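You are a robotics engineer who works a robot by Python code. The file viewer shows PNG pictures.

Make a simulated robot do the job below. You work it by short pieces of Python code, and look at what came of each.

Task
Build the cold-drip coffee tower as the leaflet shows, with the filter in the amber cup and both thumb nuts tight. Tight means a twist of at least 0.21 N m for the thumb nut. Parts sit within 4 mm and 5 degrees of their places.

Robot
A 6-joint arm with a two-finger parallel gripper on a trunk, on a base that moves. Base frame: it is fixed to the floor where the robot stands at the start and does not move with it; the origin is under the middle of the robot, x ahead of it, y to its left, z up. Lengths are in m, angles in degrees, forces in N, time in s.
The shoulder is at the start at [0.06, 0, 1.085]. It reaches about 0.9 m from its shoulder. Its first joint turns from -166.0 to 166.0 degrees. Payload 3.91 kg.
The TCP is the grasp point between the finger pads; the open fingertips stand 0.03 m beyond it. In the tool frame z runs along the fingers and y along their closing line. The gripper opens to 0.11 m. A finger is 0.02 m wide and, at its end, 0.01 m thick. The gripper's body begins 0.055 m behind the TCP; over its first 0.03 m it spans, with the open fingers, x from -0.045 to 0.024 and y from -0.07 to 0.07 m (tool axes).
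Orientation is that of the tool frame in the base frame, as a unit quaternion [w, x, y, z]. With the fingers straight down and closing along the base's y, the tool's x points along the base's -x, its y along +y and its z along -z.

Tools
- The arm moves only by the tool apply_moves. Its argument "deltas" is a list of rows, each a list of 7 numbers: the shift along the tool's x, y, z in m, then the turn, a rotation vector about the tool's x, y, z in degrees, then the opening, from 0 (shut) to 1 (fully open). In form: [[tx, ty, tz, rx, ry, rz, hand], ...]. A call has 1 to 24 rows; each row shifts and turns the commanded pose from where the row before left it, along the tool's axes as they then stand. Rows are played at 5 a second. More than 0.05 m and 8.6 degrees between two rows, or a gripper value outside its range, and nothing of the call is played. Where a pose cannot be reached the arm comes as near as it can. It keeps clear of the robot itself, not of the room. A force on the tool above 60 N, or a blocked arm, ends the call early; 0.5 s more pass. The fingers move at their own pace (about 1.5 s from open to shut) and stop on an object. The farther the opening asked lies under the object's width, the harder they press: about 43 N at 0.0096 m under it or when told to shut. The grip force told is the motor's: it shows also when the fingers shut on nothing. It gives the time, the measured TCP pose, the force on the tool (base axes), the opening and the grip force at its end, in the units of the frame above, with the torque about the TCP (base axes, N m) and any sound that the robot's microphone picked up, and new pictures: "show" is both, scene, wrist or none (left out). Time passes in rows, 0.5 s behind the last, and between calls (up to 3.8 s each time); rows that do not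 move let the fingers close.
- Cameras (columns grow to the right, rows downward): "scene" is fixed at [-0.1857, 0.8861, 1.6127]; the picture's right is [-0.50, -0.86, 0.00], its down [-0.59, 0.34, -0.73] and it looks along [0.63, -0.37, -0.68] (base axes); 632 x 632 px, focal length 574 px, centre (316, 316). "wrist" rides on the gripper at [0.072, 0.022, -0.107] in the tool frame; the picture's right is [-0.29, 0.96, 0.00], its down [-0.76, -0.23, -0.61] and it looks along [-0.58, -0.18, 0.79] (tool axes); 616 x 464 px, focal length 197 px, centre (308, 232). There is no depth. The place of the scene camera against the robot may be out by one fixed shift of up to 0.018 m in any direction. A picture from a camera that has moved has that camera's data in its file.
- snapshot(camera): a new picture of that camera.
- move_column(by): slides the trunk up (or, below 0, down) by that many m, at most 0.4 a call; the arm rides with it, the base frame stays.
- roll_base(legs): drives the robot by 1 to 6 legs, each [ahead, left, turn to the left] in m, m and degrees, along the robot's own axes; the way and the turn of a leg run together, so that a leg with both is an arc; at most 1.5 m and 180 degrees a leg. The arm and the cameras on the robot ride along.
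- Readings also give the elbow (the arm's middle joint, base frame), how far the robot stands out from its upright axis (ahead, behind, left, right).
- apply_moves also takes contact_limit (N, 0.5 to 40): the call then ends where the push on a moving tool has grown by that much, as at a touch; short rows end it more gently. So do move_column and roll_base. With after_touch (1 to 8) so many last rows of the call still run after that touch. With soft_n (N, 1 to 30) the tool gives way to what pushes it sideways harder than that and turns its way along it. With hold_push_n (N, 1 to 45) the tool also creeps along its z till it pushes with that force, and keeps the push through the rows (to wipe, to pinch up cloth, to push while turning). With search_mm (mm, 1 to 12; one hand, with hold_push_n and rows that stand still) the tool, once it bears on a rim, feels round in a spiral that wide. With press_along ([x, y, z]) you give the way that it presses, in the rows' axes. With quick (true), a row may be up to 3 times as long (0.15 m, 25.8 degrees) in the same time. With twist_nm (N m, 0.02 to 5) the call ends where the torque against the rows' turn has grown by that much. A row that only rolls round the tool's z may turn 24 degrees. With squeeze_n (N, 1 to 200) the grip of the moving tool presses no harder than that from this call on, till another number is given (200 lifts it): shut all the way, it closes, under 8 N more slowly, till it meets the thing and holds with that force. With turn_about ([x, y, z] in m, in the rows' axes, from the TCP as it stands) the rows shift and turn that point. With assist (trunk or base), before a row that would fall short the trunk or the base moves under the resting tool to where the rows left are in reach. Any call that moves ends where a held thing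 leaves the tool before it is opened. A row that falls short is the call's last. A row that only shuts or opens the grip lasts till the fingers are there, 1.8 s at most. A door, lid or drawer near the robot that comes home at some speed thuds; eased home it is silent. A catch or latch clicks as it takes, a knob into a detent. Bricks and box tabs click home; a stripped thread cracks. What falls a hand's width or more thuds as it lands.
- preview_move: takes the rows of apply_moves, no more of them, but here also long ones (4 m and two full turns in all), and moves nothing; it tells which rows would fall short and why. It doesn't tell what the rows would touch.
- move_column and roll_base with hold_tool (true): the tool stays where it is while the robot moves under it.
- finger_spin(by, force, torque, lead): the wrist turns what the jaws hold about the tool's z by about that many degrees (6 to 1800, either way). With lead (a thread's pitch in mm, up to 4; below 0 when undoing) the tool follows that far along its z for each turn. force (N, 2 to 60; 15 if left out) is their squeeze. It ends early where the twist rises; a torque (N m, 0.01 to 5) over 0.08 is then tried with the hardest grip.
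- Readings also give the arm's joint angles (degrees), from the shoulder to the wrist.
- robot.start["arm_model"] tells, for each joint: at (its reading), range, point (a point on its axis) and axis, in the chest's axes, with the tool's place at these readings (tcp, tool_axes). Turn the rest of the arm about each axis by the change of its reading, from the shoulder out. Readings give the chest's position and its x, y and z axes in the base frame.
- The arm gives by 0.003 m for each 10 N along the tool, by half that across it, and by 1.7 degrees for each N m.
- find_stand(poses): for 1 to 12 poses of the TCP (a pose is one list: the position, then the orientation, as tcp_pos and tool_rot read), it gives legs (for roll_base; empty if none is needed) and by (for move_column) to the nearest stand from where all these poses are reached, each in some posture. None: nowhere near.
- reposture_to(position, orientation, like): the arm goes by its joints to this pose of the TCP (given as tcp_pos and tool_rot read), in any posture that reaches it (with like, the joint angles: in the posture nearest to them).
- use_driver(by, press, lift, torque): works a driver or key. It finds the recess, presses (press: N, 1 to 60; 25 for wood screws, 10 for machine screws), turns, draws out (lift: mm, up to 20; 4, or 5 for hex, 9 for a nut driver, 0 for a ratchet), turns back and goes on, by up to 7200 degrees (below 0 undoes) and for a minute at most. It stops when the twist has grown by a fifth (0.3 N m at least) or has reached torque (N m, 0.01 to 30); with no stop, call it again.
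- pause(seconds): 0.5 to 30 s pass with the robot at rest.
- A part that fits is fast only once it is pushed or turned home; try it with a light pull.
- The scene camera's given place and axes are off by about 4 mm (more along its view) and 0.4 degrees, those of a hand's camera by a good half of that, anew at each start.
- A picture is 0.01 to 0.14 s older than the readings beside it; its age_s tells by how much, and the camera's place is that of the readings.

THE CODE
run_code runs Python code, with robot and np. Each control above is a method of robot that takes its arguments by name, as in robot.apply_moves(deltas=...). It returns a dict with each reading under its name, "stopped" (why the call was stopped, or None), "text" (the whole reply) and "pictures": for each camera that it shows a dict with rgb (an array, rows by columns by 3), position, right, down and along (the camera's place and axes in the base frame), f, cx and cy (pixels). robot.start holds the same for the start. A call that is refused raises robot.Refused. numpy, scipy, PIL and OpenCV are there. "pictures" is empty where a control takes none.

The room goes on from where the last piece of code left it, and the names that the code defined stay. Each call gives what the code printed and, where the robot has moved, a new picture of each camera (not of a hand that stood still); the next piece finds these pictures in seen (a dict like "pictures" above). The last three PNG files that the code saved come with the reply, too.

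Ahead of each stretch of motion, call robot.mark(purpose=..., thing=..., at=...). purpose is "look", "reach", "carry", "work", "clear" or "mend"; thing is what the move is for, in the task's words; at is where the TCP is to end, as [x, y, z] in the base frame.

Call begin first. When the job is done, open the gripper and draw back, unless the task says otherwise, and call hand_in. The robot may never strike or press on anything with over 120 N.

Request:
begin()

```text
The code runs in /workdir/runs/start0.
time_s: 0.0
tcp_pos: [0.4569, 0.0568, 1.0338]
tool_rot: [0.0, 0.001, 1.0, 0.0]
force: [0.0, -0.5, 0.1]
ft_torque: [0.02, 0.01, 0.0]
gripper_width: 0.1099
grasp_force: 0.0
joint angles: [-8.1, 24.0, 0.0, 95.3, 0.0, 60.7, 8.1]
elbow: [0.1783, 0.0176, 1.4299]
trunk travel left (down, up): [-0.525, 0.065]
robot x, y, heading: [-0.0009, 0.0023, -0.3]
stands out: [0.503, 0.296, 0.296, 0.296]
chest position: [0.0016, 0.0001, 1.0843]
chest axes: [[1.0, 0.0, -0.0006], [0.0, 1.0, -0.0006], [0.0006, 0.0006, 1.0]]
at 0 s; pictures: scene, wrist
```

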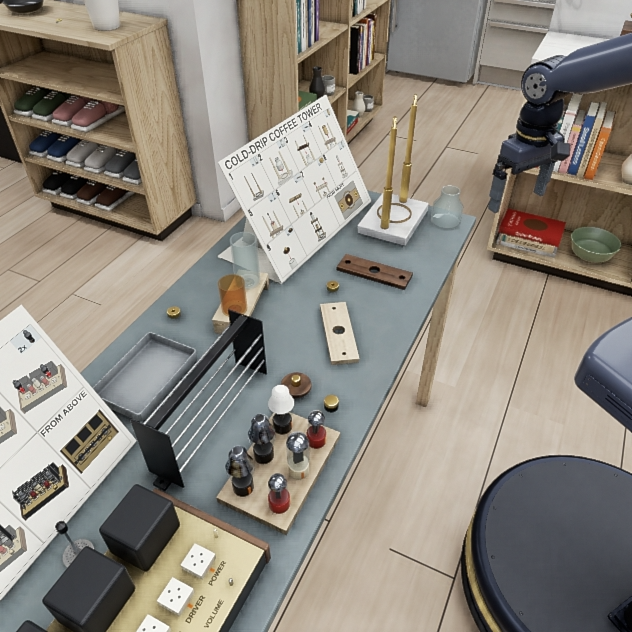

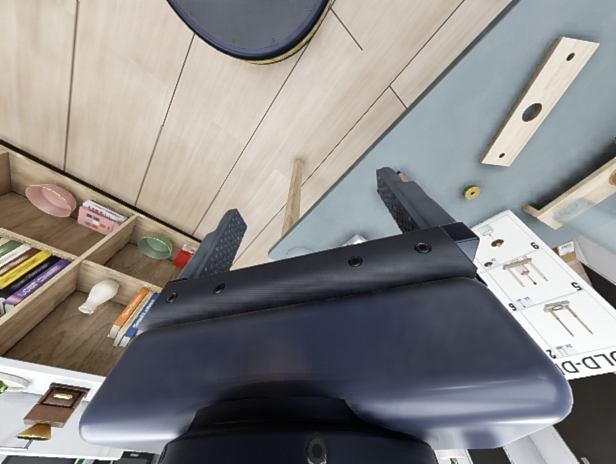

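```python
import pickle, os
from PIL import Image
print(robot.start.keys())
print(robot.start['text'])
print(robot.start['arm_model'])
for k,p in robot.start['pictures'].items():
    print(k,{a:b for a,b in p.items() if a!='rgb'})
S0=robot.start['pictures']['scene']
def crop(p,box,s,name):
    im=Image.fromarray(p['rgb']).crop(box); im=im.resize((int(im.width*s),int(im.height*s)),Image.LANCZOS); im.save(name)
crop(S0,(210,85,390,295),6,'a.png')
crop(S0,(150,170,480,430),4,'b.png')
```

```text
dict_keys(['stopped', 'text', 'time_s', 'tcp_pos', 'tool_rot', 'force', 'ft_torque', 'gripper_width', 'grasp_force', 'joint angles', 'elbow', 'trunk travel left (down, up)', 'robot x, y, heading', 'stands out', 'chest position', 'chest axes', 'pictures', 'arm_model'])
time_s: 0.0
tcp_pos: [0.4569, 0.0568, 1.0338]
tool_rot: [0.0, 0.001, 1.0, 0.0]
force: [0.0, -0.5, 0.1]
ft_torque: [0.02, 0.01, 0.0]
gripper_width: 0.1099
grasp_force: 0.0
joint angles: [-8.1, 24.0, 0.0, 95.3, 0.0, 60.7, 8.1]
elbow: [0.1783, 0.0176, 1.4299]
trunk travel left (down, up): [-0.525, 0.065]
robot x, y, heading: [-0.0009, 0.0023, -0.3]
stands out: [0.503, 0.296, 0.296, 0.296]
chest position: [0.0016, 0.0001, 1.0843]
chest axes: [[1.0, 0.0, -0.0006], [0.0, 1.0, -0.0006], [0.0006, 0.0006, 1.0]]
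{'at': [-8.08, 24.01, 0.0, 95.27, 0.0, 60.72, 8.07], 'range': [[-164.0, 164.0], [-84.0, 118.0], [0.0, 0.0], [2.0, 152.0], [-164.0, 164.0], [-115.0, 115.0], [-172.0, 172.0]], 'point': [[0.0595, -0.0005, -0.1654], [0.0594, -0.0006, 0.0002], [0.1033, 0.0056, 0.1], [0.1787, 0.0161, 0.345], [0.257, 0.0273, 0.2663], [0.4544, 0.0553, 0.1547], [0.4545, 0.0554, 0.0847]], 'axis': [[0.0006, 0.0006, -1.0], [-0.1405, 0.9901, 0.0005], [0.0, 0.0, 0.0], [-0.1405, 0.9901, 0.0005], [0.8639, 0.1228, -0.4885], [-0.1405, 0.9901, 0.0005], [0.0007, 0.0006, -1.0]], 'slides': [False, False, False, False, False, False, False], 'tcp': [0.4546, 0.0555, -0.0503], 'tool_axes': [[-1.0, -0.0001, -0.0007], [-0.0001, 1.0, 0.0006], [0.0007, 0.0006, -1.0]]}
scene {'position': array([-0.1857,  0.8861,  1.6127]), 'right': array([-0.5037, -0.8639,  0.    ]), 'down': array([-0.5887,  0.3432, -0.7319]), 'along': array([ 0.6323, -0.3686, -0.6814]), 'f': 573.8, 'cx': 316.0, 'cy': 316.0, 'age_s': 0.113}
wrist {'position': array([0.3839, 0.0792, 1.1417]), 'right': array([ 2.925e-01,  9.563e-01, -5.000e-04]), 'down': array([ 0.759 , -0.2318,  0.6084]), 'along': array([ 0.5818, -0.1783, -0.7936]), 'f': 197.2, 'cx': 308.0, 'cy': 232.0, 'age_s': 0.1}
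at 0 s; pictures: a.png, b.png
```

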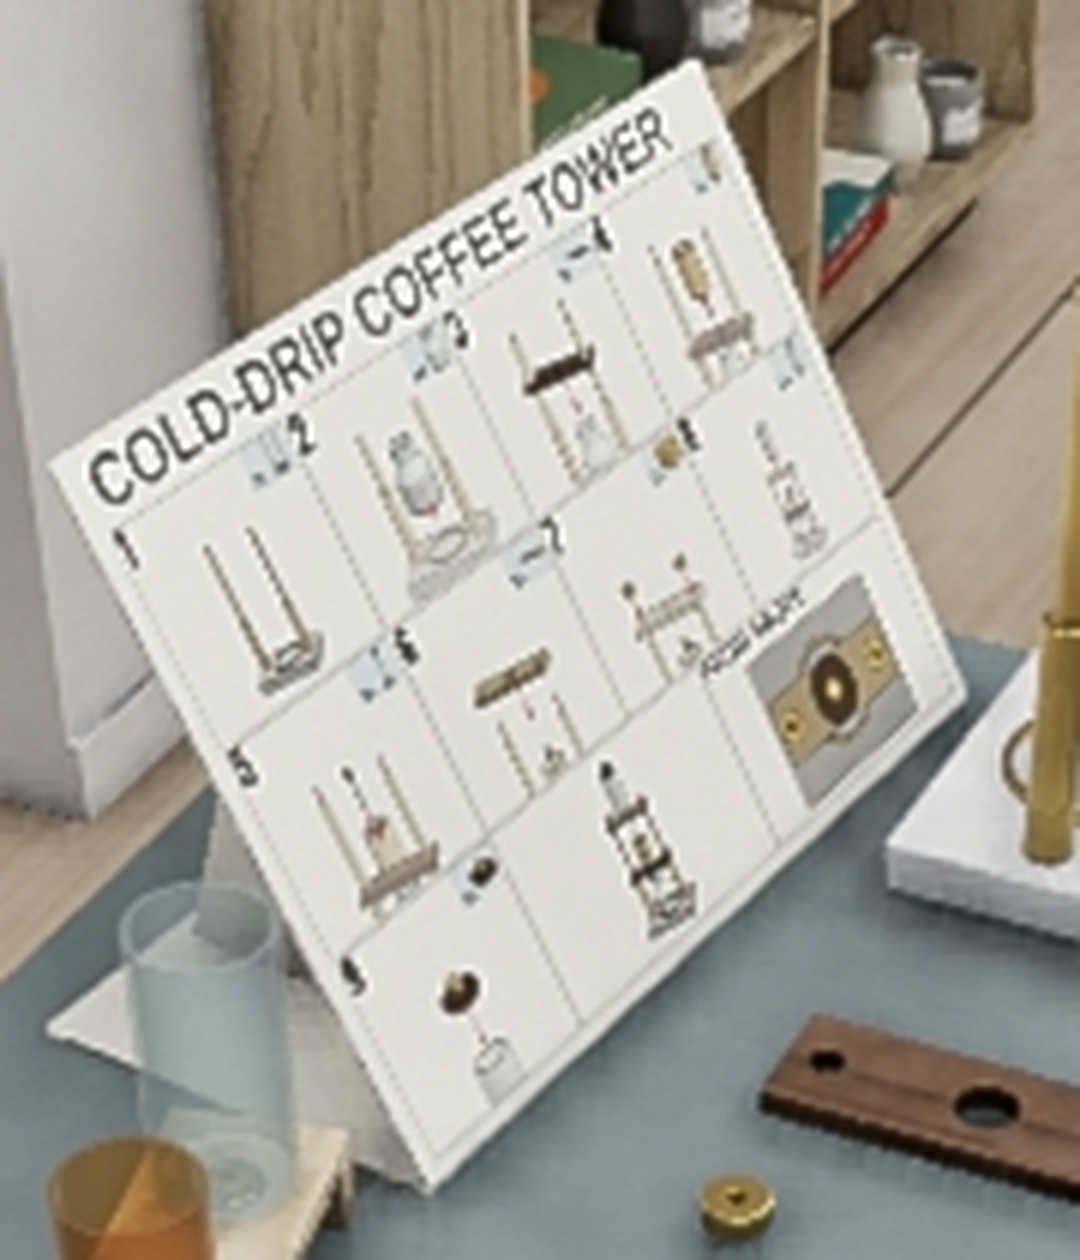

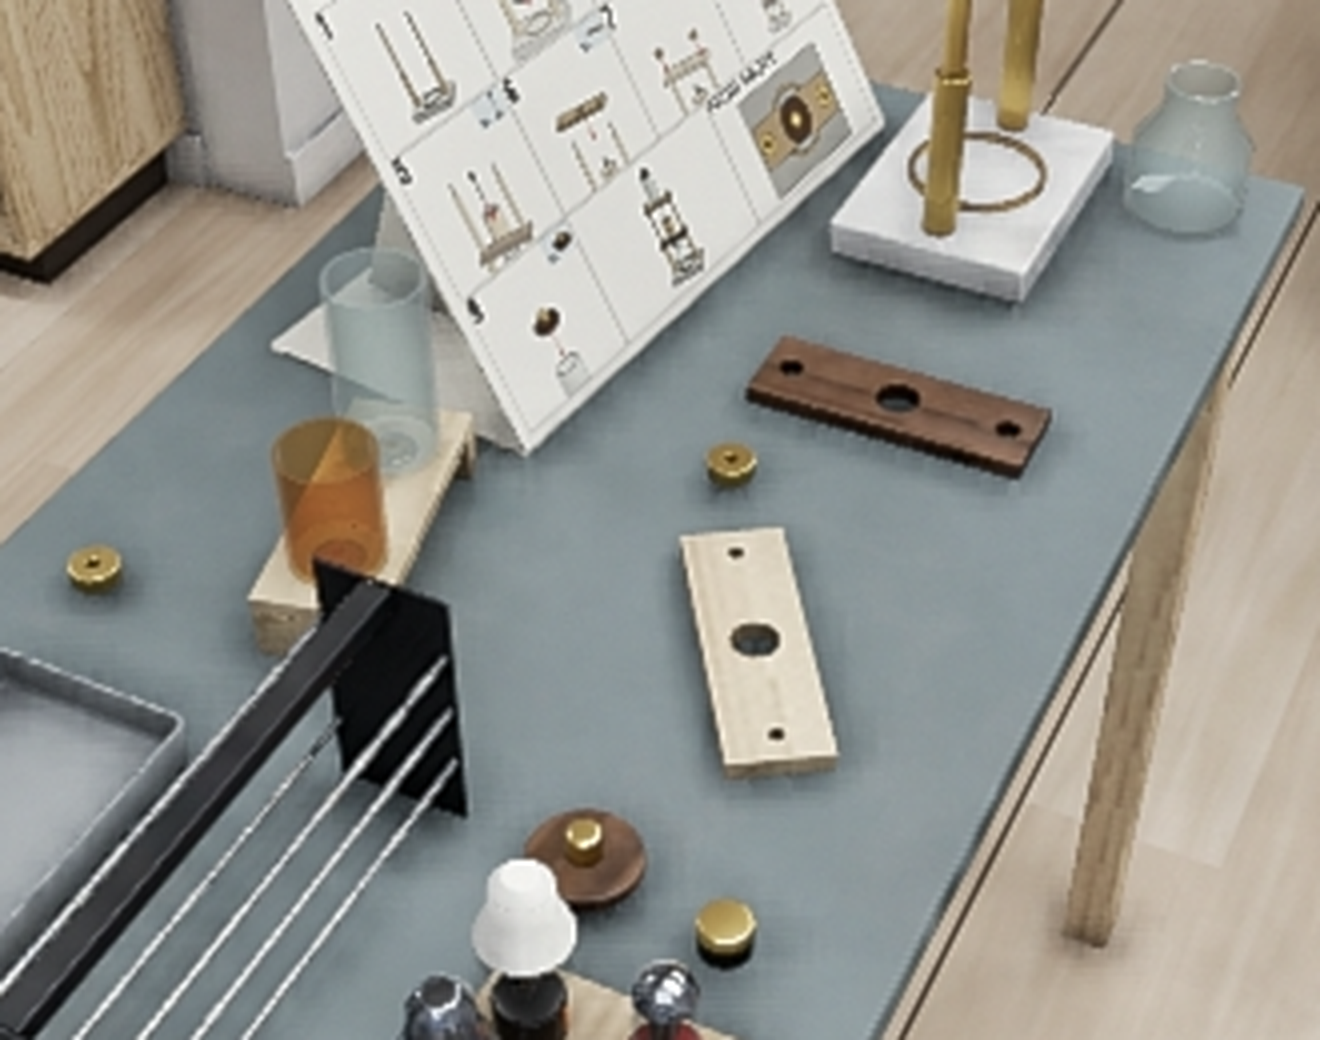

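```python
import cv2
def avg(cam,n=8):
    ps=[robot.snapshot(camera=cam) for _ in range(n)]
    ps=[p['pictures'][cam] for p in ps]
    p=dict(ps[-1]); p['rgb']=np.mean([q['rgb'].astype(float) for q in ps],0).round().astype(np.uint8)
    return p
S=avg('scene',12); W0=avg('wrist',8)
crop(S,(0,0,632,632),2,'a.png')
crop(S,(0,440,200,632),5,'b.png')
crop(W0,(340,0,616,400),3.5,'c.png')
```

```text
at 0 s; pictures: a.png, b.png, c.png
```

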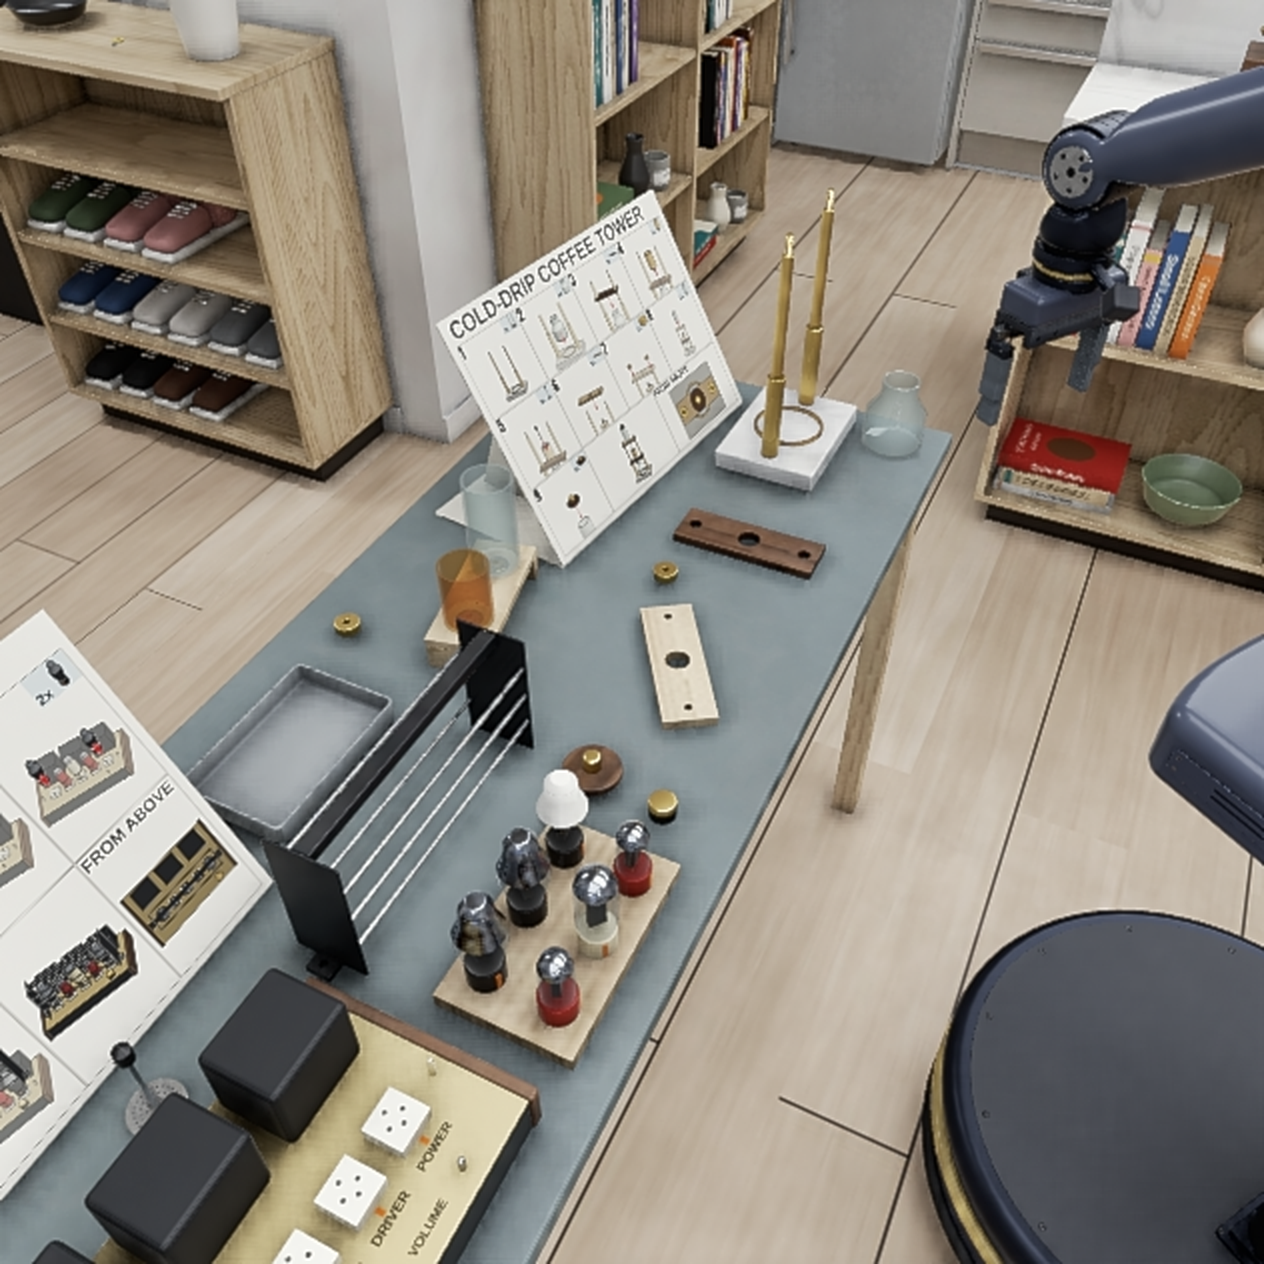

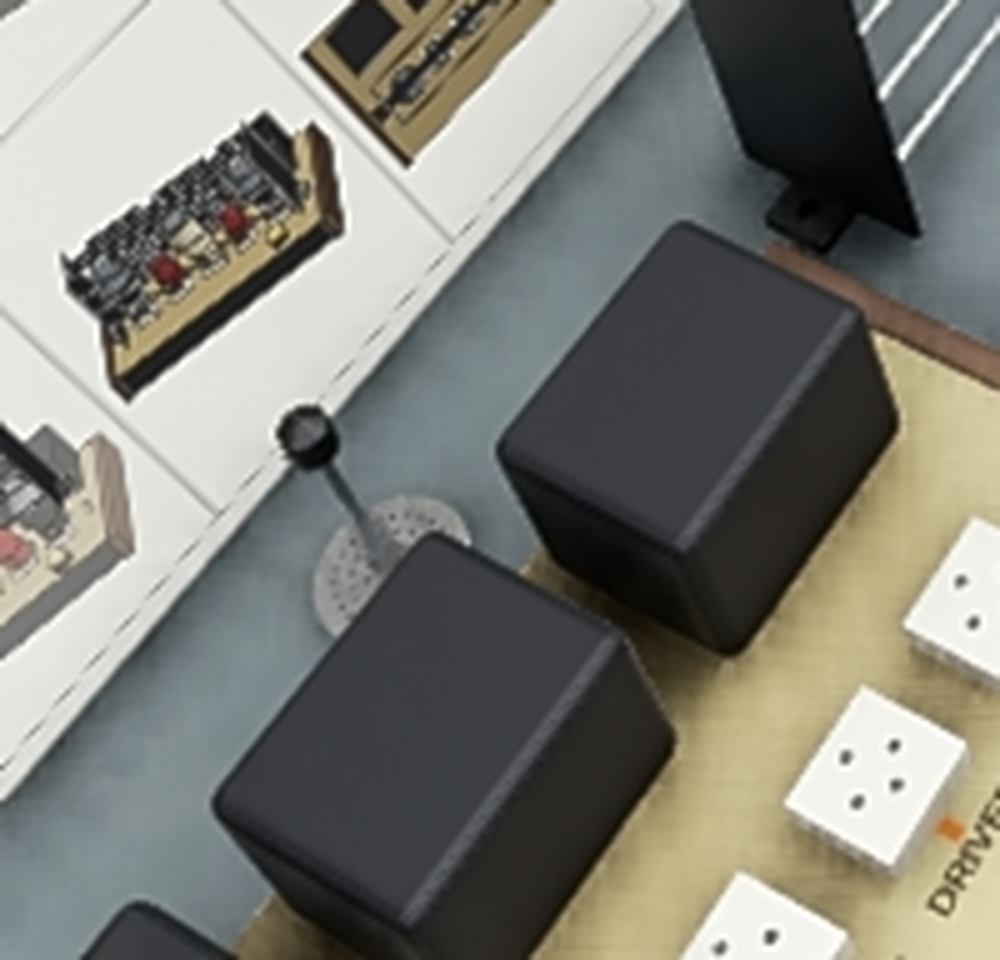

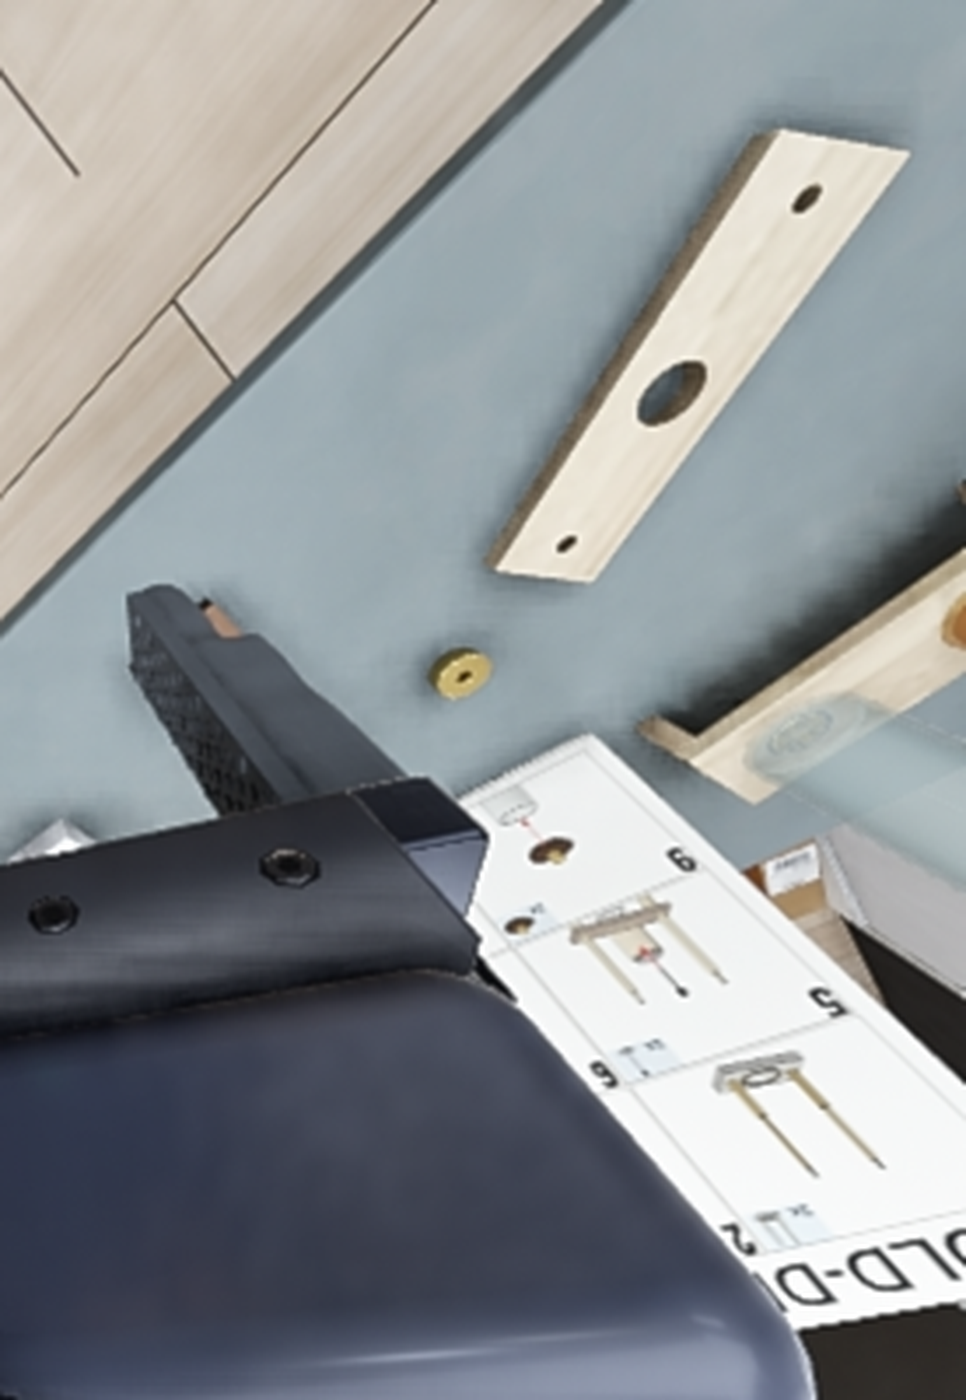

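```python
def ray(p,u,v):
    d=p['along']+p['right']*(u-p['cx'])/p['f']+p['down']*(v-p['cy'])/p['f']
    return np.array(p['position'],float),d/np.linalg.norm(d)
def onz(p,u,v,z):
    o,d=ray(p,u,v); return o+d*(z-o[2])/d[2]
def proj(p,X):
    X=np.asarray(X,float)-p['position']; 
    z=X@p['along']; return np.stack([p['cx']+p['f']*(X@p['right'])/z,p['cy']+p['f']*(X@p['down'])/z],-1)
def tri(*obs):
    A=np.zeros((3,3));b=np.zeros(3)
    for p,u,v in obs:
        o,d=ray(p,u,v); M=np.eye(3)-np.outer(d,d); A+=M;b+=M@o
    X=np.linalg.solve(A,b)
    res=[np.linalg.norm(np.cross(X-ray(p,u,v)[0],ray(p,u,v)[1])) for p,u,v in obs]
    return X.round(4),np.round(res,4)
np.set_printoptions(suppress=True,precision=4,linewidth=160)
print(tri((S,344,353.5),(W0,570.6,56.6)))
print(tri((S,338.7,329.5),(W0,531.7,112.3)))
print(tri((S,333.7,308),(W0,502,155.4)))
print(tri((S,332.7,284.6),(W0,472.3,193.3)))
print(tri((S,281.8,283.5),(W0,340+592/3.5,733/3.5)))
from PIL import ImageDraw
def grid(p,box,s,name,step=10,pts=None):
    im=Image.fromarray(p['rgb']).crop(box); im=im.resize((int(im.width*s),int(im.height*s)),Image.BICUBIC)
    d=ImageDraw.Draw(im)
    for u in range((box[0]//step+1)*step,box[2],step):
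        x=(u-box[0])*s; d.line([(x,0),(x,8)],fill=(255,0,0)); d.text((x+2,8),str(u),fill=(255,0,0))
    for v in range((box[1]//step+1)*step,box[3],step):
        y=(v-box[1])*s; d.line([(0,y),(8,y)],fill=(255,0,0)); d.text((10,y-5),str(v),fill=(255,0,0))
    if pts is not None:
        for u,v in np.reshape(pts,(-1,2)):
            x=(u-box[0])*s;y=(v-box[1])*s; d.ellipse([x-1.2,y-1.2,x+1.2,y+1.2],fill=(255,0,255))
    im.save(name)
grid(S,(345,85,485,255),7,'a.png')
grid(S,(200,220,300,350),9,'b.png')
grid(S,(310,240,425,370),9,'c.png')
```

```text
(array([0.4672, 0.4392, 0.7737]), array([0.0018, 0.0018]))
(array([0.5297, 0.4123, 0.7738]), array([0.0026, 0.0026]))
(array([0.5925, 0.3861, 0.7731]), array([0.0027, 0.0027]))
(array([0.6594, 0.3478, 0.7746]), array([0.0029, 0.0029]))
(array([0.7333, 0.4406, 0.7644]), array([0.0021, 0.0021]))
at 0 s; pictures: a.png, b.png, c.png
```

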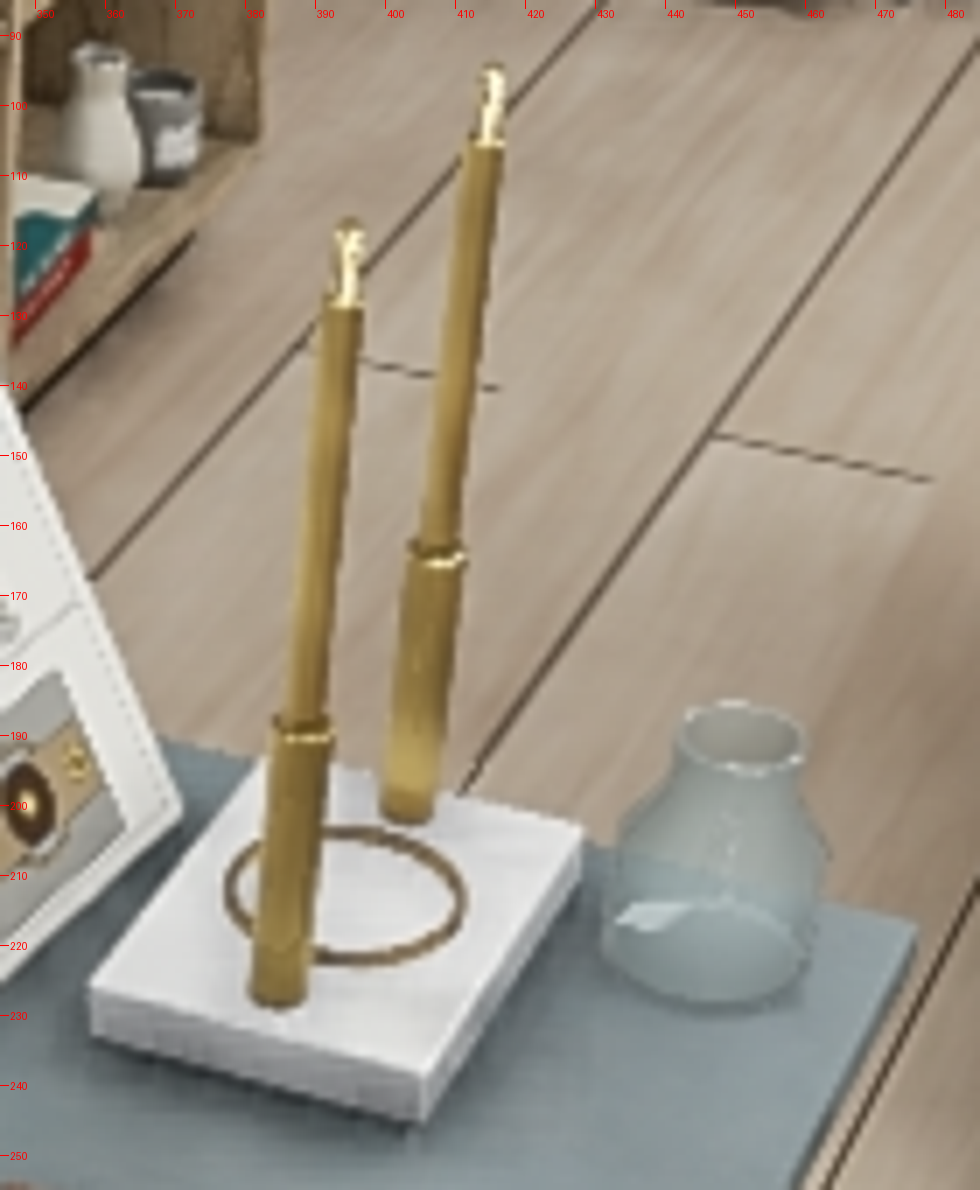

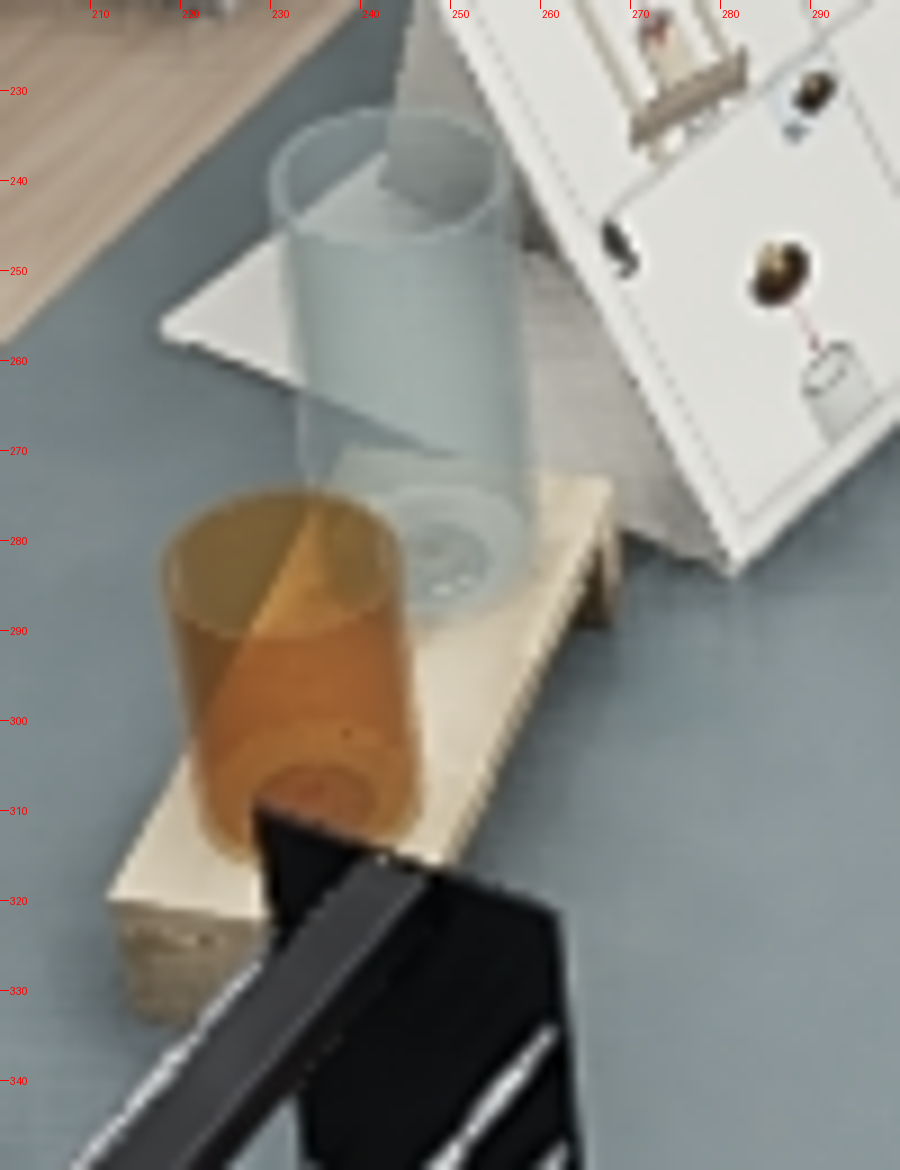

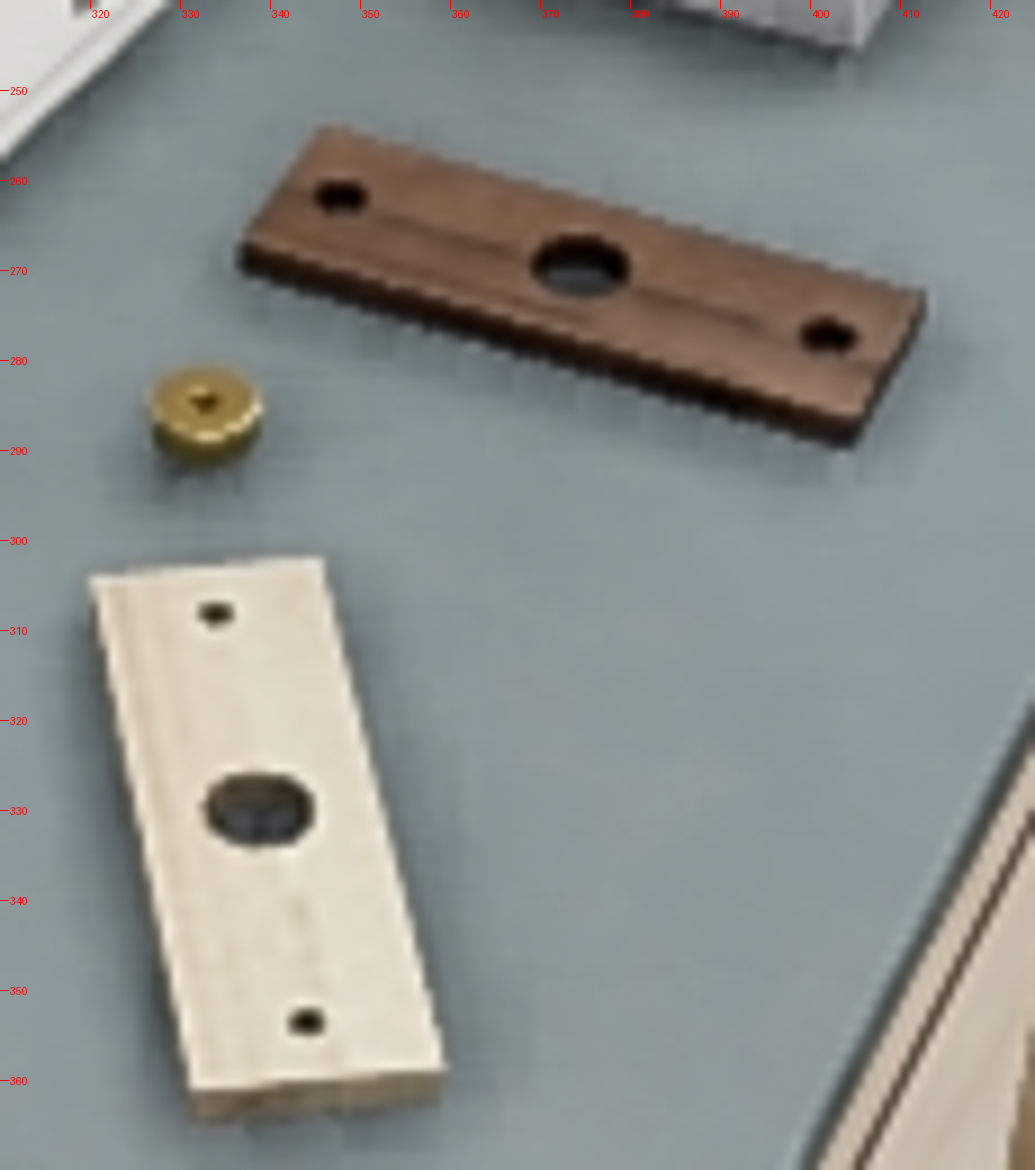

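```python
ZT=0.762
def vert(p,base,u,v):
    o,d=ray(p,u,v); t=((np.array(base[:2])-o[:2])@d[:2])/(d[:2]@d[:2]); X=o+t*d; return X
for n,(u,v) in dict(c1=(357.8,233),c2=(405,245.5),c3=(428,210.5)).items(): print(n,onz(S,u,v,ZT))
c=onz(S,405,245.5,ZT); print('slab top',vert(S,c,405.8,238.2))
zs=vert(S,c,405.8,238.2)[2]
for u,v in [(357.8,226),(405.8,238.2),(428.3,203),(382.5,193)]: print(onz(S,u,v,zs))
pA=onz(S,384.7,226.5,zs); pB=onz(S,403.2,200.5,zs); print('posts',pA,pB,np.linalg.norm(pA-pB))
for q in [(388.2,188.7),(394,128),(395,116)]: print(vert(S,pA,*q))
for q in [(407.6,163.6),(414.4,105),(415.4,94)]: print(vert(S,pB,*q))
print('ring',onz(S,394.3,212.8,zs),np.linalg.norm(onz(S,377,211.5,zs)-onz(S,411.7,214,zs)))
cf=onz(S,445.7,221.5,ZT); print('carafe',cf,vert(S,cf,451,190.3), np.linalg.norm(onz(S,431,220,ZT)-onz(S,461,222.5,ZT)), np.linalg.norm(onz(S,441.7,190,ZT+.08)-onz(S,460.3,191,ZT+.08)))
print('dark',[onz(S,u,v,ZT+.012) for u,v in [(347.8,261.7),(374.5,269.3),(402,277.2),(345.5,253.5),(412.8,272.4),(405.3,286.6),(336.5,267)]])
print('light',[onz(S,u,v,ZT+.012) for u,v in [(334,308),(338.8,329.9),(344.1,353.4),(320,304),(346,301.8),(359.5,358.8),(331,361.2)]])
print('nuts',onz(S,332.8,284.7,ZT+.012),onz(S,173.3,310.7,ZT+.012))
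print('lid',onz(S,296,385,ZT+.012), 'filter',onz(S,78.5,554.5,ZT))
fl=onz(S,78.5,554.5,ZT); print(vert(S,fl,61.7,527.3))
rk=onz(S,267.5,289.5,ZT); print('rack',rk,vert(S,rk,268,273.3)); zr=vert(S,rk,268,273.3)[2]
g=onz(S,248.5,282,zr); a=onz(S,235,309,zr); print('glass',g,vert(S,g,243.3,239.3),'amber',a,vert(S,a,231.3,282.5))
print('table',[onz(S,u,v,ZT) for u,v in [(475.5,217.5),(269,632),(368,190),(200,259),(81,370)]])
print('leaflet',onz(S,281.8,283.5,ZT),onz(S,371,201,ZT), onz(S,218,256.5,ZT))
print('leaflet2',onz(S,136,442,ZT),onz(S,0,600,ZT))
```

```text
c1 [0.8205 0.1749 0.762 ]
c2 [0.7154 0.1026 0.762 ]
c3 [ 0.8134 -0.0478  0.762 ]
slab top [0.7156 0.1029 0.7842]
[0.8203 0.1763 0.7842]
[0.7156 0.1029 0.7842]
[ 0.8162 -0.0473  0.7842]
[0.9203 0.0295 0.7842]
posts [0.7839 0.1184 0.7842] [0.8603 0.0034 0.7842] 0.13806818418289463
[0.7842 0.1188 0.8931]
[0.7843 0.1189 1.0466]
[0.7845 0.1192 1.0743]
[0.8603 0.0034 0.8934]
[0.8606 0.0037 1.0469]
[0.861  0.0043 1.0733]
ring [0.8232 0.0599 0.7842] 0.0907497771314058
carafe [ 0.7477 -0.0549  0.762 ] [ 0.7484 -0.0542  0.8554] 0.07828717204668652 0.047330734739455774
dark [array([0.7187, 0.271 , 0.774 ]), array([0.6625, 0.2325, 0.774 ]), array([0.6062, 0.1942, 0.774 ]), array([0.749 , 0.2583, 0.774 ]), array([0.6078, 0.1618, 0.774 ]), array([0.5751, 0.208 , 0.774 ]), array([0.7149, 0.3051, 0.774 ])]
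light [array([0.5949, 0.3857, 0.774 ]), array([0.5317, 0.4127, 0.774 ]), array([0.4691, 0.4392, 0.774 ]), array([0.6215, 0.4054, 0.774 ]), array([0.5989, 0.3522, 0.774 ]), array([0.4413, 0.4206, 0.774 ]), array([0.4643, 0.4729, 0.774 ])]
nuts [0.6637 0.3466 0.774 ] [0.7629 0.691  0.774 ]
lid [0.4455 0.5621 0.774 ] filter [0.3288 0.9997 0.762 ]
[0.3289 0.9994 0.8467]
rack [0.7365 0.477  0.762 ] [0.735  0.4735 0.8091]
glass [0.7293 0.5242 0.8091] [0.7299 0.5257 0.9231] amber [0.6635 0.5863 0.8091] [0.6637 0.5868 0.8807]
table [array([ 0.7225, -0.1359,  0.762 ]), array([0.0883, 0.8007, 0.762 ]), array([0.984 , 0.0328, 0.762 ]), array([0.922 , 0.5674, 0.762 ]), array([0.7023, 0.906 , 0.762 ])]
leaflet [0.7391 0.4387 0.762 ] [0.9312 0.0585 0.762 ] [0.9093 0.5255 0.762 ]
leaflet2 [0.4821 0.8636 0.762 ] [0.3183 1.1119 0.762 ]
at 0 s; pictures: none, as the robot has not moved
```

```python
from scipy.spatial.transform import Rotation as Rot, Slerp
from scipy.optimize import least_squares
def q2R(q): return Rot.from_quat([q[1],q[2],q[3],q[0]]).as_matrix()
def R2q(R):
    q=Rot.from_matrix(R).as_quat(); return [float(q[3]),float(q[0]),float(q[1]),float(q[2])]
st=robot.start
P0=np.array(st['tcp_pos']);R0=q2R(st['tool_rot'])
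pts=[P0+R0@np.array(x) for x in [(0,0,0),(0.072,0.022,-0.107),(0.024,0.07,-0.055),(-0.045,0.07,-0.055),(0.024,-0.07,-0.055),(-0.045,-0.07,-0.055),(0,0.055,0.03),(0,-0.055,0.03),(0,0,-0.205)]]
print(proj(S,pts))
grid(S,(475,45,605,220),7,'a.png',pts=proj(S,pts))
# rectified leaflet
src=np.float32([[218.3,162.3],[326.5,94.8],[371.3,200.8],[281.8,283.5]])
dst=np.float32([[0,0],[1400,0],[1400,1050],[0,1050]])
H=cv2.getPerspectiveTransform(src-0.5,dst)
Image.fromarray(cv2.warpPerspective(S['rgb'],H,(1400,1050),flags=cv2.INTER_CUBIC)).save('b.png')
U=np.array([-0.561,0.828,0]);N=np.array([0.828,0.561,0]);Z=np.array([0,0,1.])
U/=np.linalg.norm(U);N/=np.linalg.norm(N)
def un(X): X=np.asarray(X); return np.array([X@U,X@N,X[2]])
def fromun(u,n,z): return u*U+n*N+z*Z
print('leg',un(onz(S,423,404,0)))
c=onz(S,267,374,ZT); print('cage',un(c),un(vert(S,c,262,321.3)))
c=onz(S,184,487,ZT); print('cage2',un(c),un(vert(S,c,169,436)))
c=onz(S,281.8,283.5,ZT); 
```

```text
[[519.6792 191.9438]
 [556.0095 159.3169]
 [508.1412 181.2756]
 [481.7669 164.9935]
 [563.3503 162.2419]
 [536.0366 147.4456]
 [494.9714 213.1081]
 [536.2575 197.9131]
 [549.1085  84.9675]]
leg [-0.4755  0.5533  0.    ]
cage [0.2062 0.7531 0.762 ] [0.2066 0.7537 0.9046]
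cage2 [0.481  0.7559 0.762 ] [0.4809 0.7558 0.9045]
at 0 s; pictures: a.png, b.png
```

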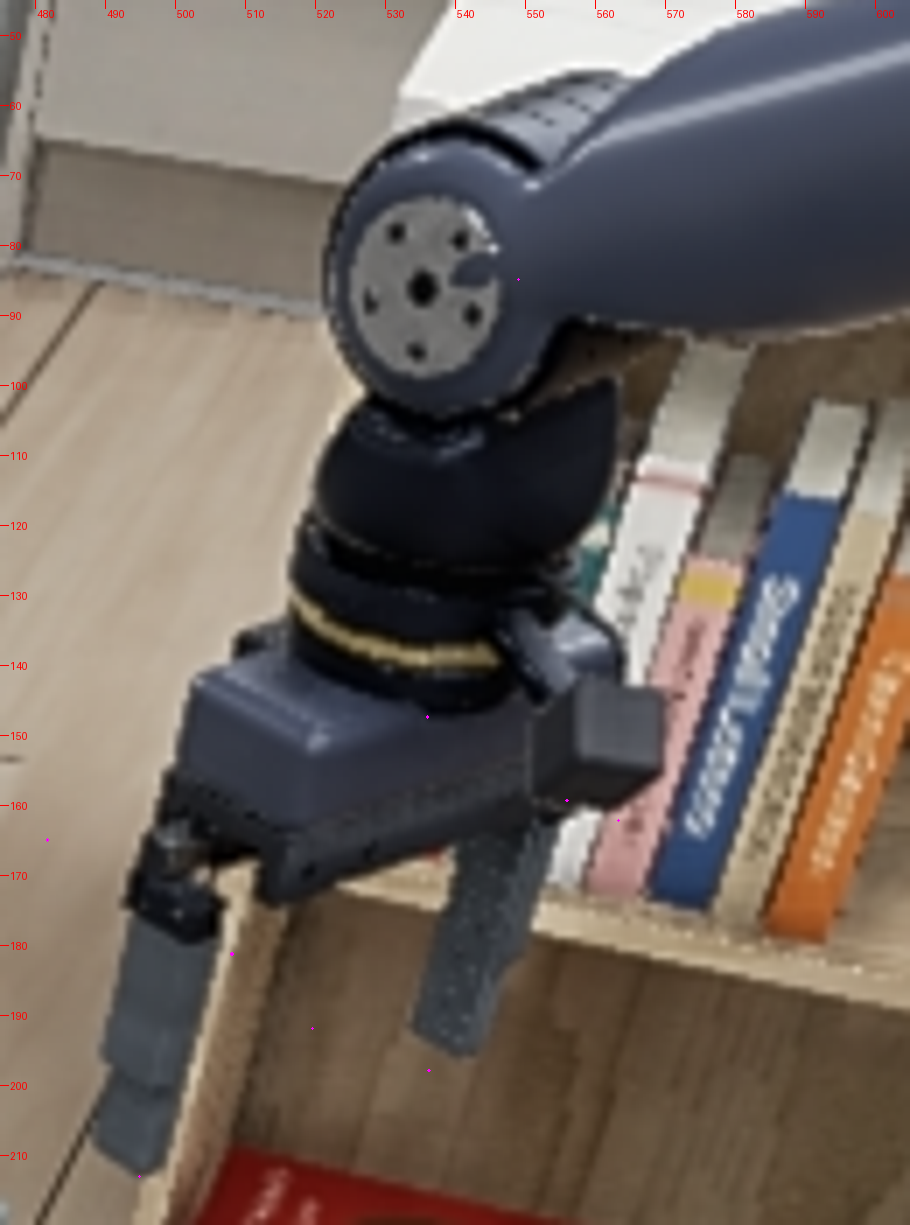

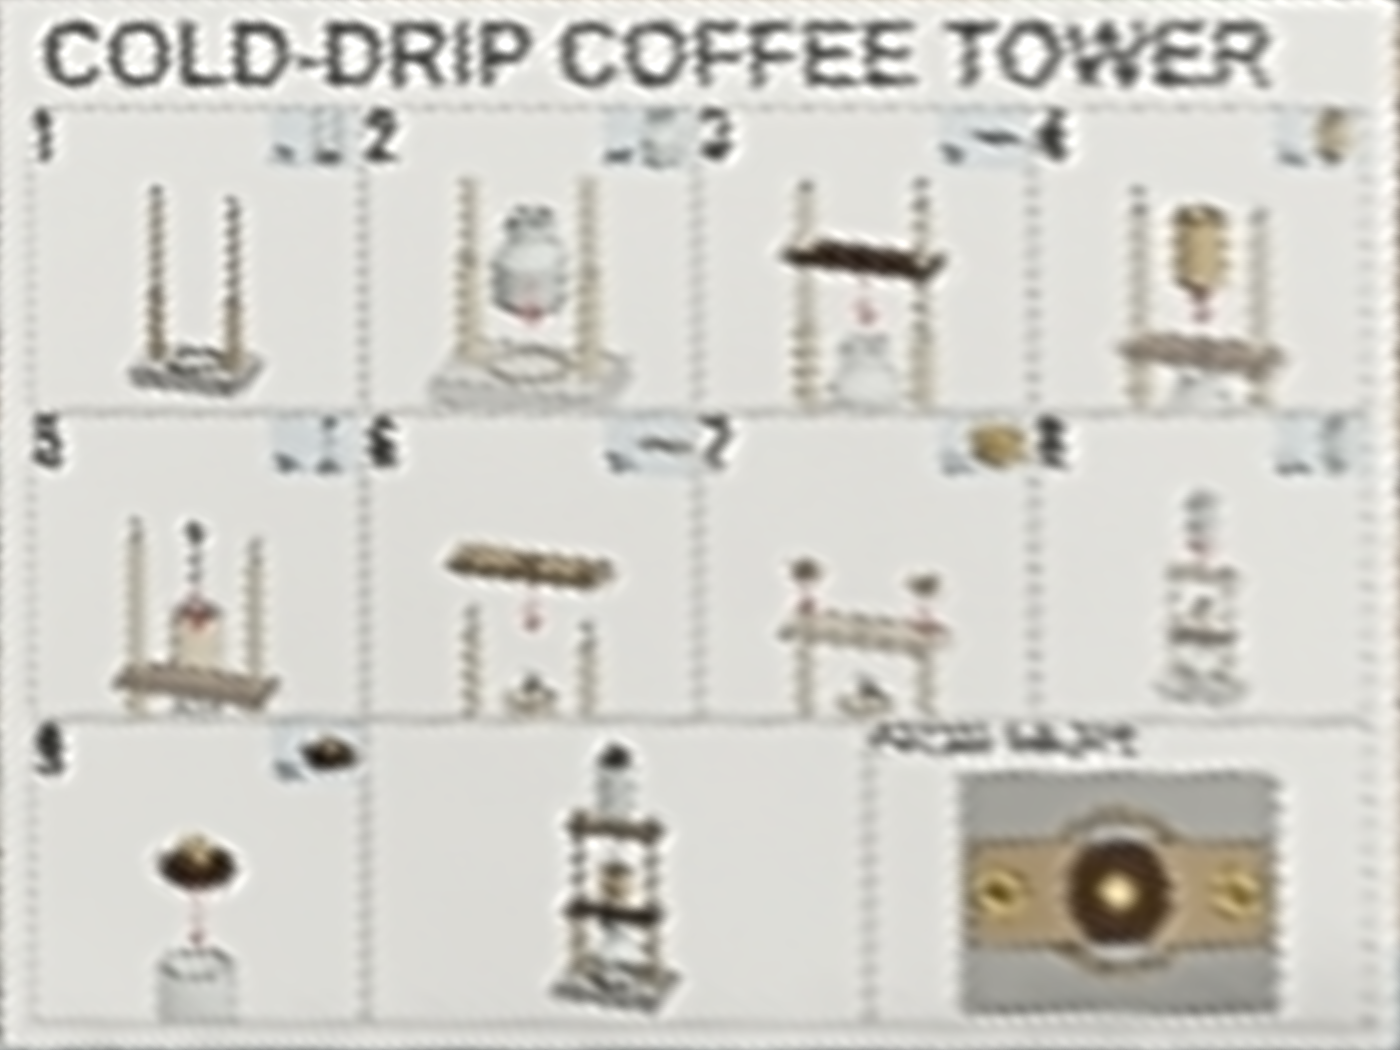

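```python
AM=st['arm_model']
jat=np.array(AM['at']);jp=np.array(AM['point']);ja=np.array(AM['axis']);jr=np.array(AM['range'])
tcp0=np.array(AM['tcp']);Rt0=np.array(AM['tool_axes']).T
IDX=[0,1,3,4,5,6]
def fk(q):
    R=np.eye(3);t=np.zeros(3);P=[]
    for i in range(7):
        P.append(R@jp[i]+t)
        if i==2: continue
        Ri=Rot.from_rotvec(ja[i]/np.linalg.norm(ja[i])*np.radians(q[i]-jat[i])).as_matrix()
        t=t+R@(jp[i]-Ri@jp[i]);R=R@Ri
    return R@tcp0+t,R@Rt0,np.array(P)
def Rz(a): return Rot.from_euler('z',a,degrees=True).as_matrix()
def ik(p,R,stand,q0):
    x,y,h,zc=stand
    pl=Rz(h).T@(np.array(p)-[x,y,zc]);Rl=Rz(h).T@R
    def f(v):
        q=np.zeros(7);q[IDX]=v;a,b,_=fk(q)
        return np.r_[(a-pl)*5,Rot.from_matrix(b@Rl.T).as_rotvec()]
    r=least_squares(f,np.array(q0)[IDX],x_scale=30)
    q=np.zeros(7);q[IDX]=r.x
    return q,np.linalg.norm(r.fun)
def tool(az,tilt):
    """fingers lean by tilt from straight down toward azimuth az; the camera (tool +x) is on the az side / on top"""
    d=np.array([np.cos(np.radians(az)),np.sin(np.radians(az)),0]);t=np.radians(tilt)
    z=np.sin(t)*d-np.cos(t)*Z; x=np.cos(t)*d+np.sin(t)*Z
    return np.stack([x,np.cross(z,x),z],1)
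AZN=np.degrees(np.arctan2(N[1],N[0]));print(AZN)
def chain(poses,stand,q0,nsub=6,p=None,R=None):
    q=np.array(q0,float)
    if p is None:
        a,b,_=fk(q);p=Rz(stand[2])@a+[stand[0],stand[1],stand[3]];R=Rz(stand[2])@b
    for name,p1,R1 in poses:
        sl=Slerp([0,1],Rot.from_matrix([R,R1]));mx=0;bad=0
        for s in np.linspace(0,1,nsub+1)[1:]:
            qn,e=ik(p+(p1-p)*s,sl(s).as_matrix(),stand,q);mx=max(mx,np.abs(qn-q).max());q=qn
            if e>1e-3 or (q<jr[:,0]-1e-6).any() or (q>jr[:,1]+1e-6).any(): bad+=1
        p,R=p1,R1
        print(f'{name:14s}',q.round(0),'maxstep',round(mx),'BAD' if bad else '',bad or '')
    return q
TC=np.array([0.822,0.061,0])
for su,sn in [(-0.10,0.20),(-0.15,0.22),(-0.05,0.22)]:
    b=fromun(su,sn,0);stand=(b[0],b[1],0,1.085);print('stand',stand)
    poses=[('mid',fromun(-0.35,0.55,1.0),tool(AZN+80,0)),('mid',fromun(-0.46,0.5,0.95),tool(AZN,35)),('carafe',fromun(-0.465,0.588,0.85),tool(AZN,65)),('carafe pl',TC+Z*0.87,tool(AZN,65)),
    ('back',fromun(-0.41,0.6,0.9),tool(AZN,60)),('dark',fromun(-0.179,0.595,0.79),tool(AZN,50)),('darkup',fromun(-0.25,0.65,1.12),tool(AZN-45,50)),
    ('dark top',fromun(-0.326,0.715,1.12),tool(AZN-90,50)),('dark seat',fromun(-0.326,0.715,0.92),tool(AZN-90,50)),('back',fromun(-0.2,0.715,1.0),tool(AZN-90,40)),
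    ('amber',fromun(0.113,0.878,0.895),tool(AZN-90,0)),('amber top',TC+Z*1.1,tool(AZN-120,0))]
    chain(poses,stand,jat)
```

```text
34.11906284996279
stand (np.float64(0.22166619848190078), np.float64(0.02939551752534003), 0, 1.085)
mid            [  2.  24.   0. 103.  -0.  53.  64.] maxstep 9  
mid            [ 34.  34.   0. 110.  59.  38.  64.] maxstep 12  
carafe         [ 31.  64.   0. 102. 108.  60.  14.] maxstep 12  
carafe pl      [ 11.  62.   0.  98. 126.  52.  18.] maxstep 4  
back           [ 24.  52.   0. 113. 113.  53.  16.] maxstep 3  
dark           [-21.  72.   0. 128. 169.  69.  -5.] maxstep 11 BAD 1
darkup         [-33.   7.   0. 113. 297.  37. -90.] maxstep 38 BAD 6
dark top       [-30.  32.   0.  80. 307.  72. -75.] maxstep 7 BAD 6
dark seat      [-30.  53.   0.  87. 296.  58. -49.] maxstep 4 BAD 6
back           [-42.  41.   0.  85. 317.  68. -60.] maxstep 4 BAD 6
amber          [-56.  78.   0.  22. 360.  80. -69.] maxstep 17 BAD 6
amber top      [ -3.  40.   0.  58. 360.  82. -91.] maxstep 23 BAD 6
stand (np.float64(0.26626939701269736), np.float64(-0.000779881077202893), 0, 1.085)
mid            [ -4.  18.   0. 111.  -0.  51.  69.] maxstep 10  
mid            [ 34.  29.   0. 120.  65.  36.  56.] maxstep 13  
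carafe         [ 31.  64.   0. 112. 113.  63.   5.] maxstep 14  
carafe pl      [  7.  60.   0. 107. 134.  56.  10.] maxstep 4  
back           [ 22.  51.   0. 122. 120.  56.   7.] maxstep 3  
dark           [-36.  75.   0. 131. 181.  76.   1.] maxstep 13 BAD 2
darkup         [-44.   5.   0. 116. 297.  45. -84.] maxstep 31 BAD 6
dark top       [-36.  29.   0.  85. 308.  76. -70.] maxstep 6 BAD 6
dark seat      [-36.  51.   0.  91. 298.  60. -45.] maxstep 4 BAD 6
back           [-49.  40.   0.  87. 319.  71. -55.] maxstep 4 BAD 6
amber          [-60.  79.   0.  21. 360.  80. -64.] maxstep 18 BAD 6
amber top      [ -7.  34.   0.  68. 360.  78. -87.] maxstep 25 BAD 6
stand (np.float64(0.21017795030618117), np.float64(0.08200749481048941), 0, 1.085)
mid            [  9.  26.   0. 100.  -0.  54.  57.] maxstep 8  
mid            [ 39.  37.   0. 102.  53.  43.  66.] maxstep 10  
carafe         [37. 66.  0. 95. 99. 60. 22.] maxstep 10  
carafe pl      [ 17.  63.   0.  93. 116.  52.  23.] maxstep 3  
back           [ 31.  53.   0. 107. 102.  53.  23.] maxstep 3  
dark           [ -5.  72.   0. 128. 156.  68. -10.] maxstep 10  
darkup         [-23.   5.   0. 116. 298.  29. -98.] maxstep 54 BAD 6
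dark top       [-23.  30.   0.  83. 305.  67. -78.] maxstep 7 BAD 6
dark seat      [-23.  52.   0.  89. 291.  54. -49.] maxstep 5 BAD 6
back           [-36.  38.   0.  90. 314.  63. -62.] maxstep 4 BAD 6
amber          [-52.  70.   0.  39. 360.  71. -72.] maxstep 12 BAD 6
amber top      [  2.  42.   0.  55. 360.  83. -96.] maxstep 16 BAD 6
at 0 s; pictures: none, as the robot has not moved
```

```python
LOG=[]
def state(r):
    global CUR
    CUR=dict(p=np.array(r['tcp_pos']),R=q2R(r['tool_rot']),q=np.array(r['joint angles']),w=r['gripper_width'],r=r)
    LOG.append({k:v for k,v in r.items() if k!='pictures'})
    return r
def brief(r):
    print('t',r['time_s'],'stop',r['stopped'],'tcp',r['tcp_pos'],'rot',r['tool_rot'],'F',r['force'],'T',r['ft_torque'],'w',r['gripper_width'],'g',r['grasp_force'],'q',r['joint angles'])
def stand_now():
    r=CUR['r'];x,y,h=r['robot x, y, heading'];c=r['chest position'];return (c[0],c[1],h,c[2])
robot.mark(purpose='reach',thing='carafe',at=[0.748,-0.055,0.85])
r=state(robot.roll_base(legs=[[0.157,0.107,0]]));print(r['text'])
W1=avg('wrist',6);S1=avg('scene',6)
crop(W1,(0,0,616,464),2.2,'a.png')
```

```text
time_s: 1.8
tcp_pos: [0.6108, 0.1636, 1.0349]
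tool_rot: [-0.001, 0.0, 1.0, -0.001]
force: [0.1, 0.5, -0.8]
ft_torque: [0.01, 0.01, -0.01]
gripper_width: 0.1099
grasp_force: 0.0
joint angles: [-8.1, 24.0, 0.0, 95.2, 0.0, 60.8, 8.1]
elbow: [0.3337, 0.125, 1.4307]
trunk travel left (down, up): [-0.525, 0.065]
robot x, y, heading: [0.1515, 0.1097, 0.1]
stands out: [0.503, 0.296, 0.296, 0.296]
chest position: [0.1541, 0.1073, 1.084]
chest axes: [[1.0, 0.0015, -0.0007], [-0.0015, 1.0, -0.0006], [0.0007, 0.0006, 1.0]]
at 2 s; pictures: scene, wrist, a.png
```

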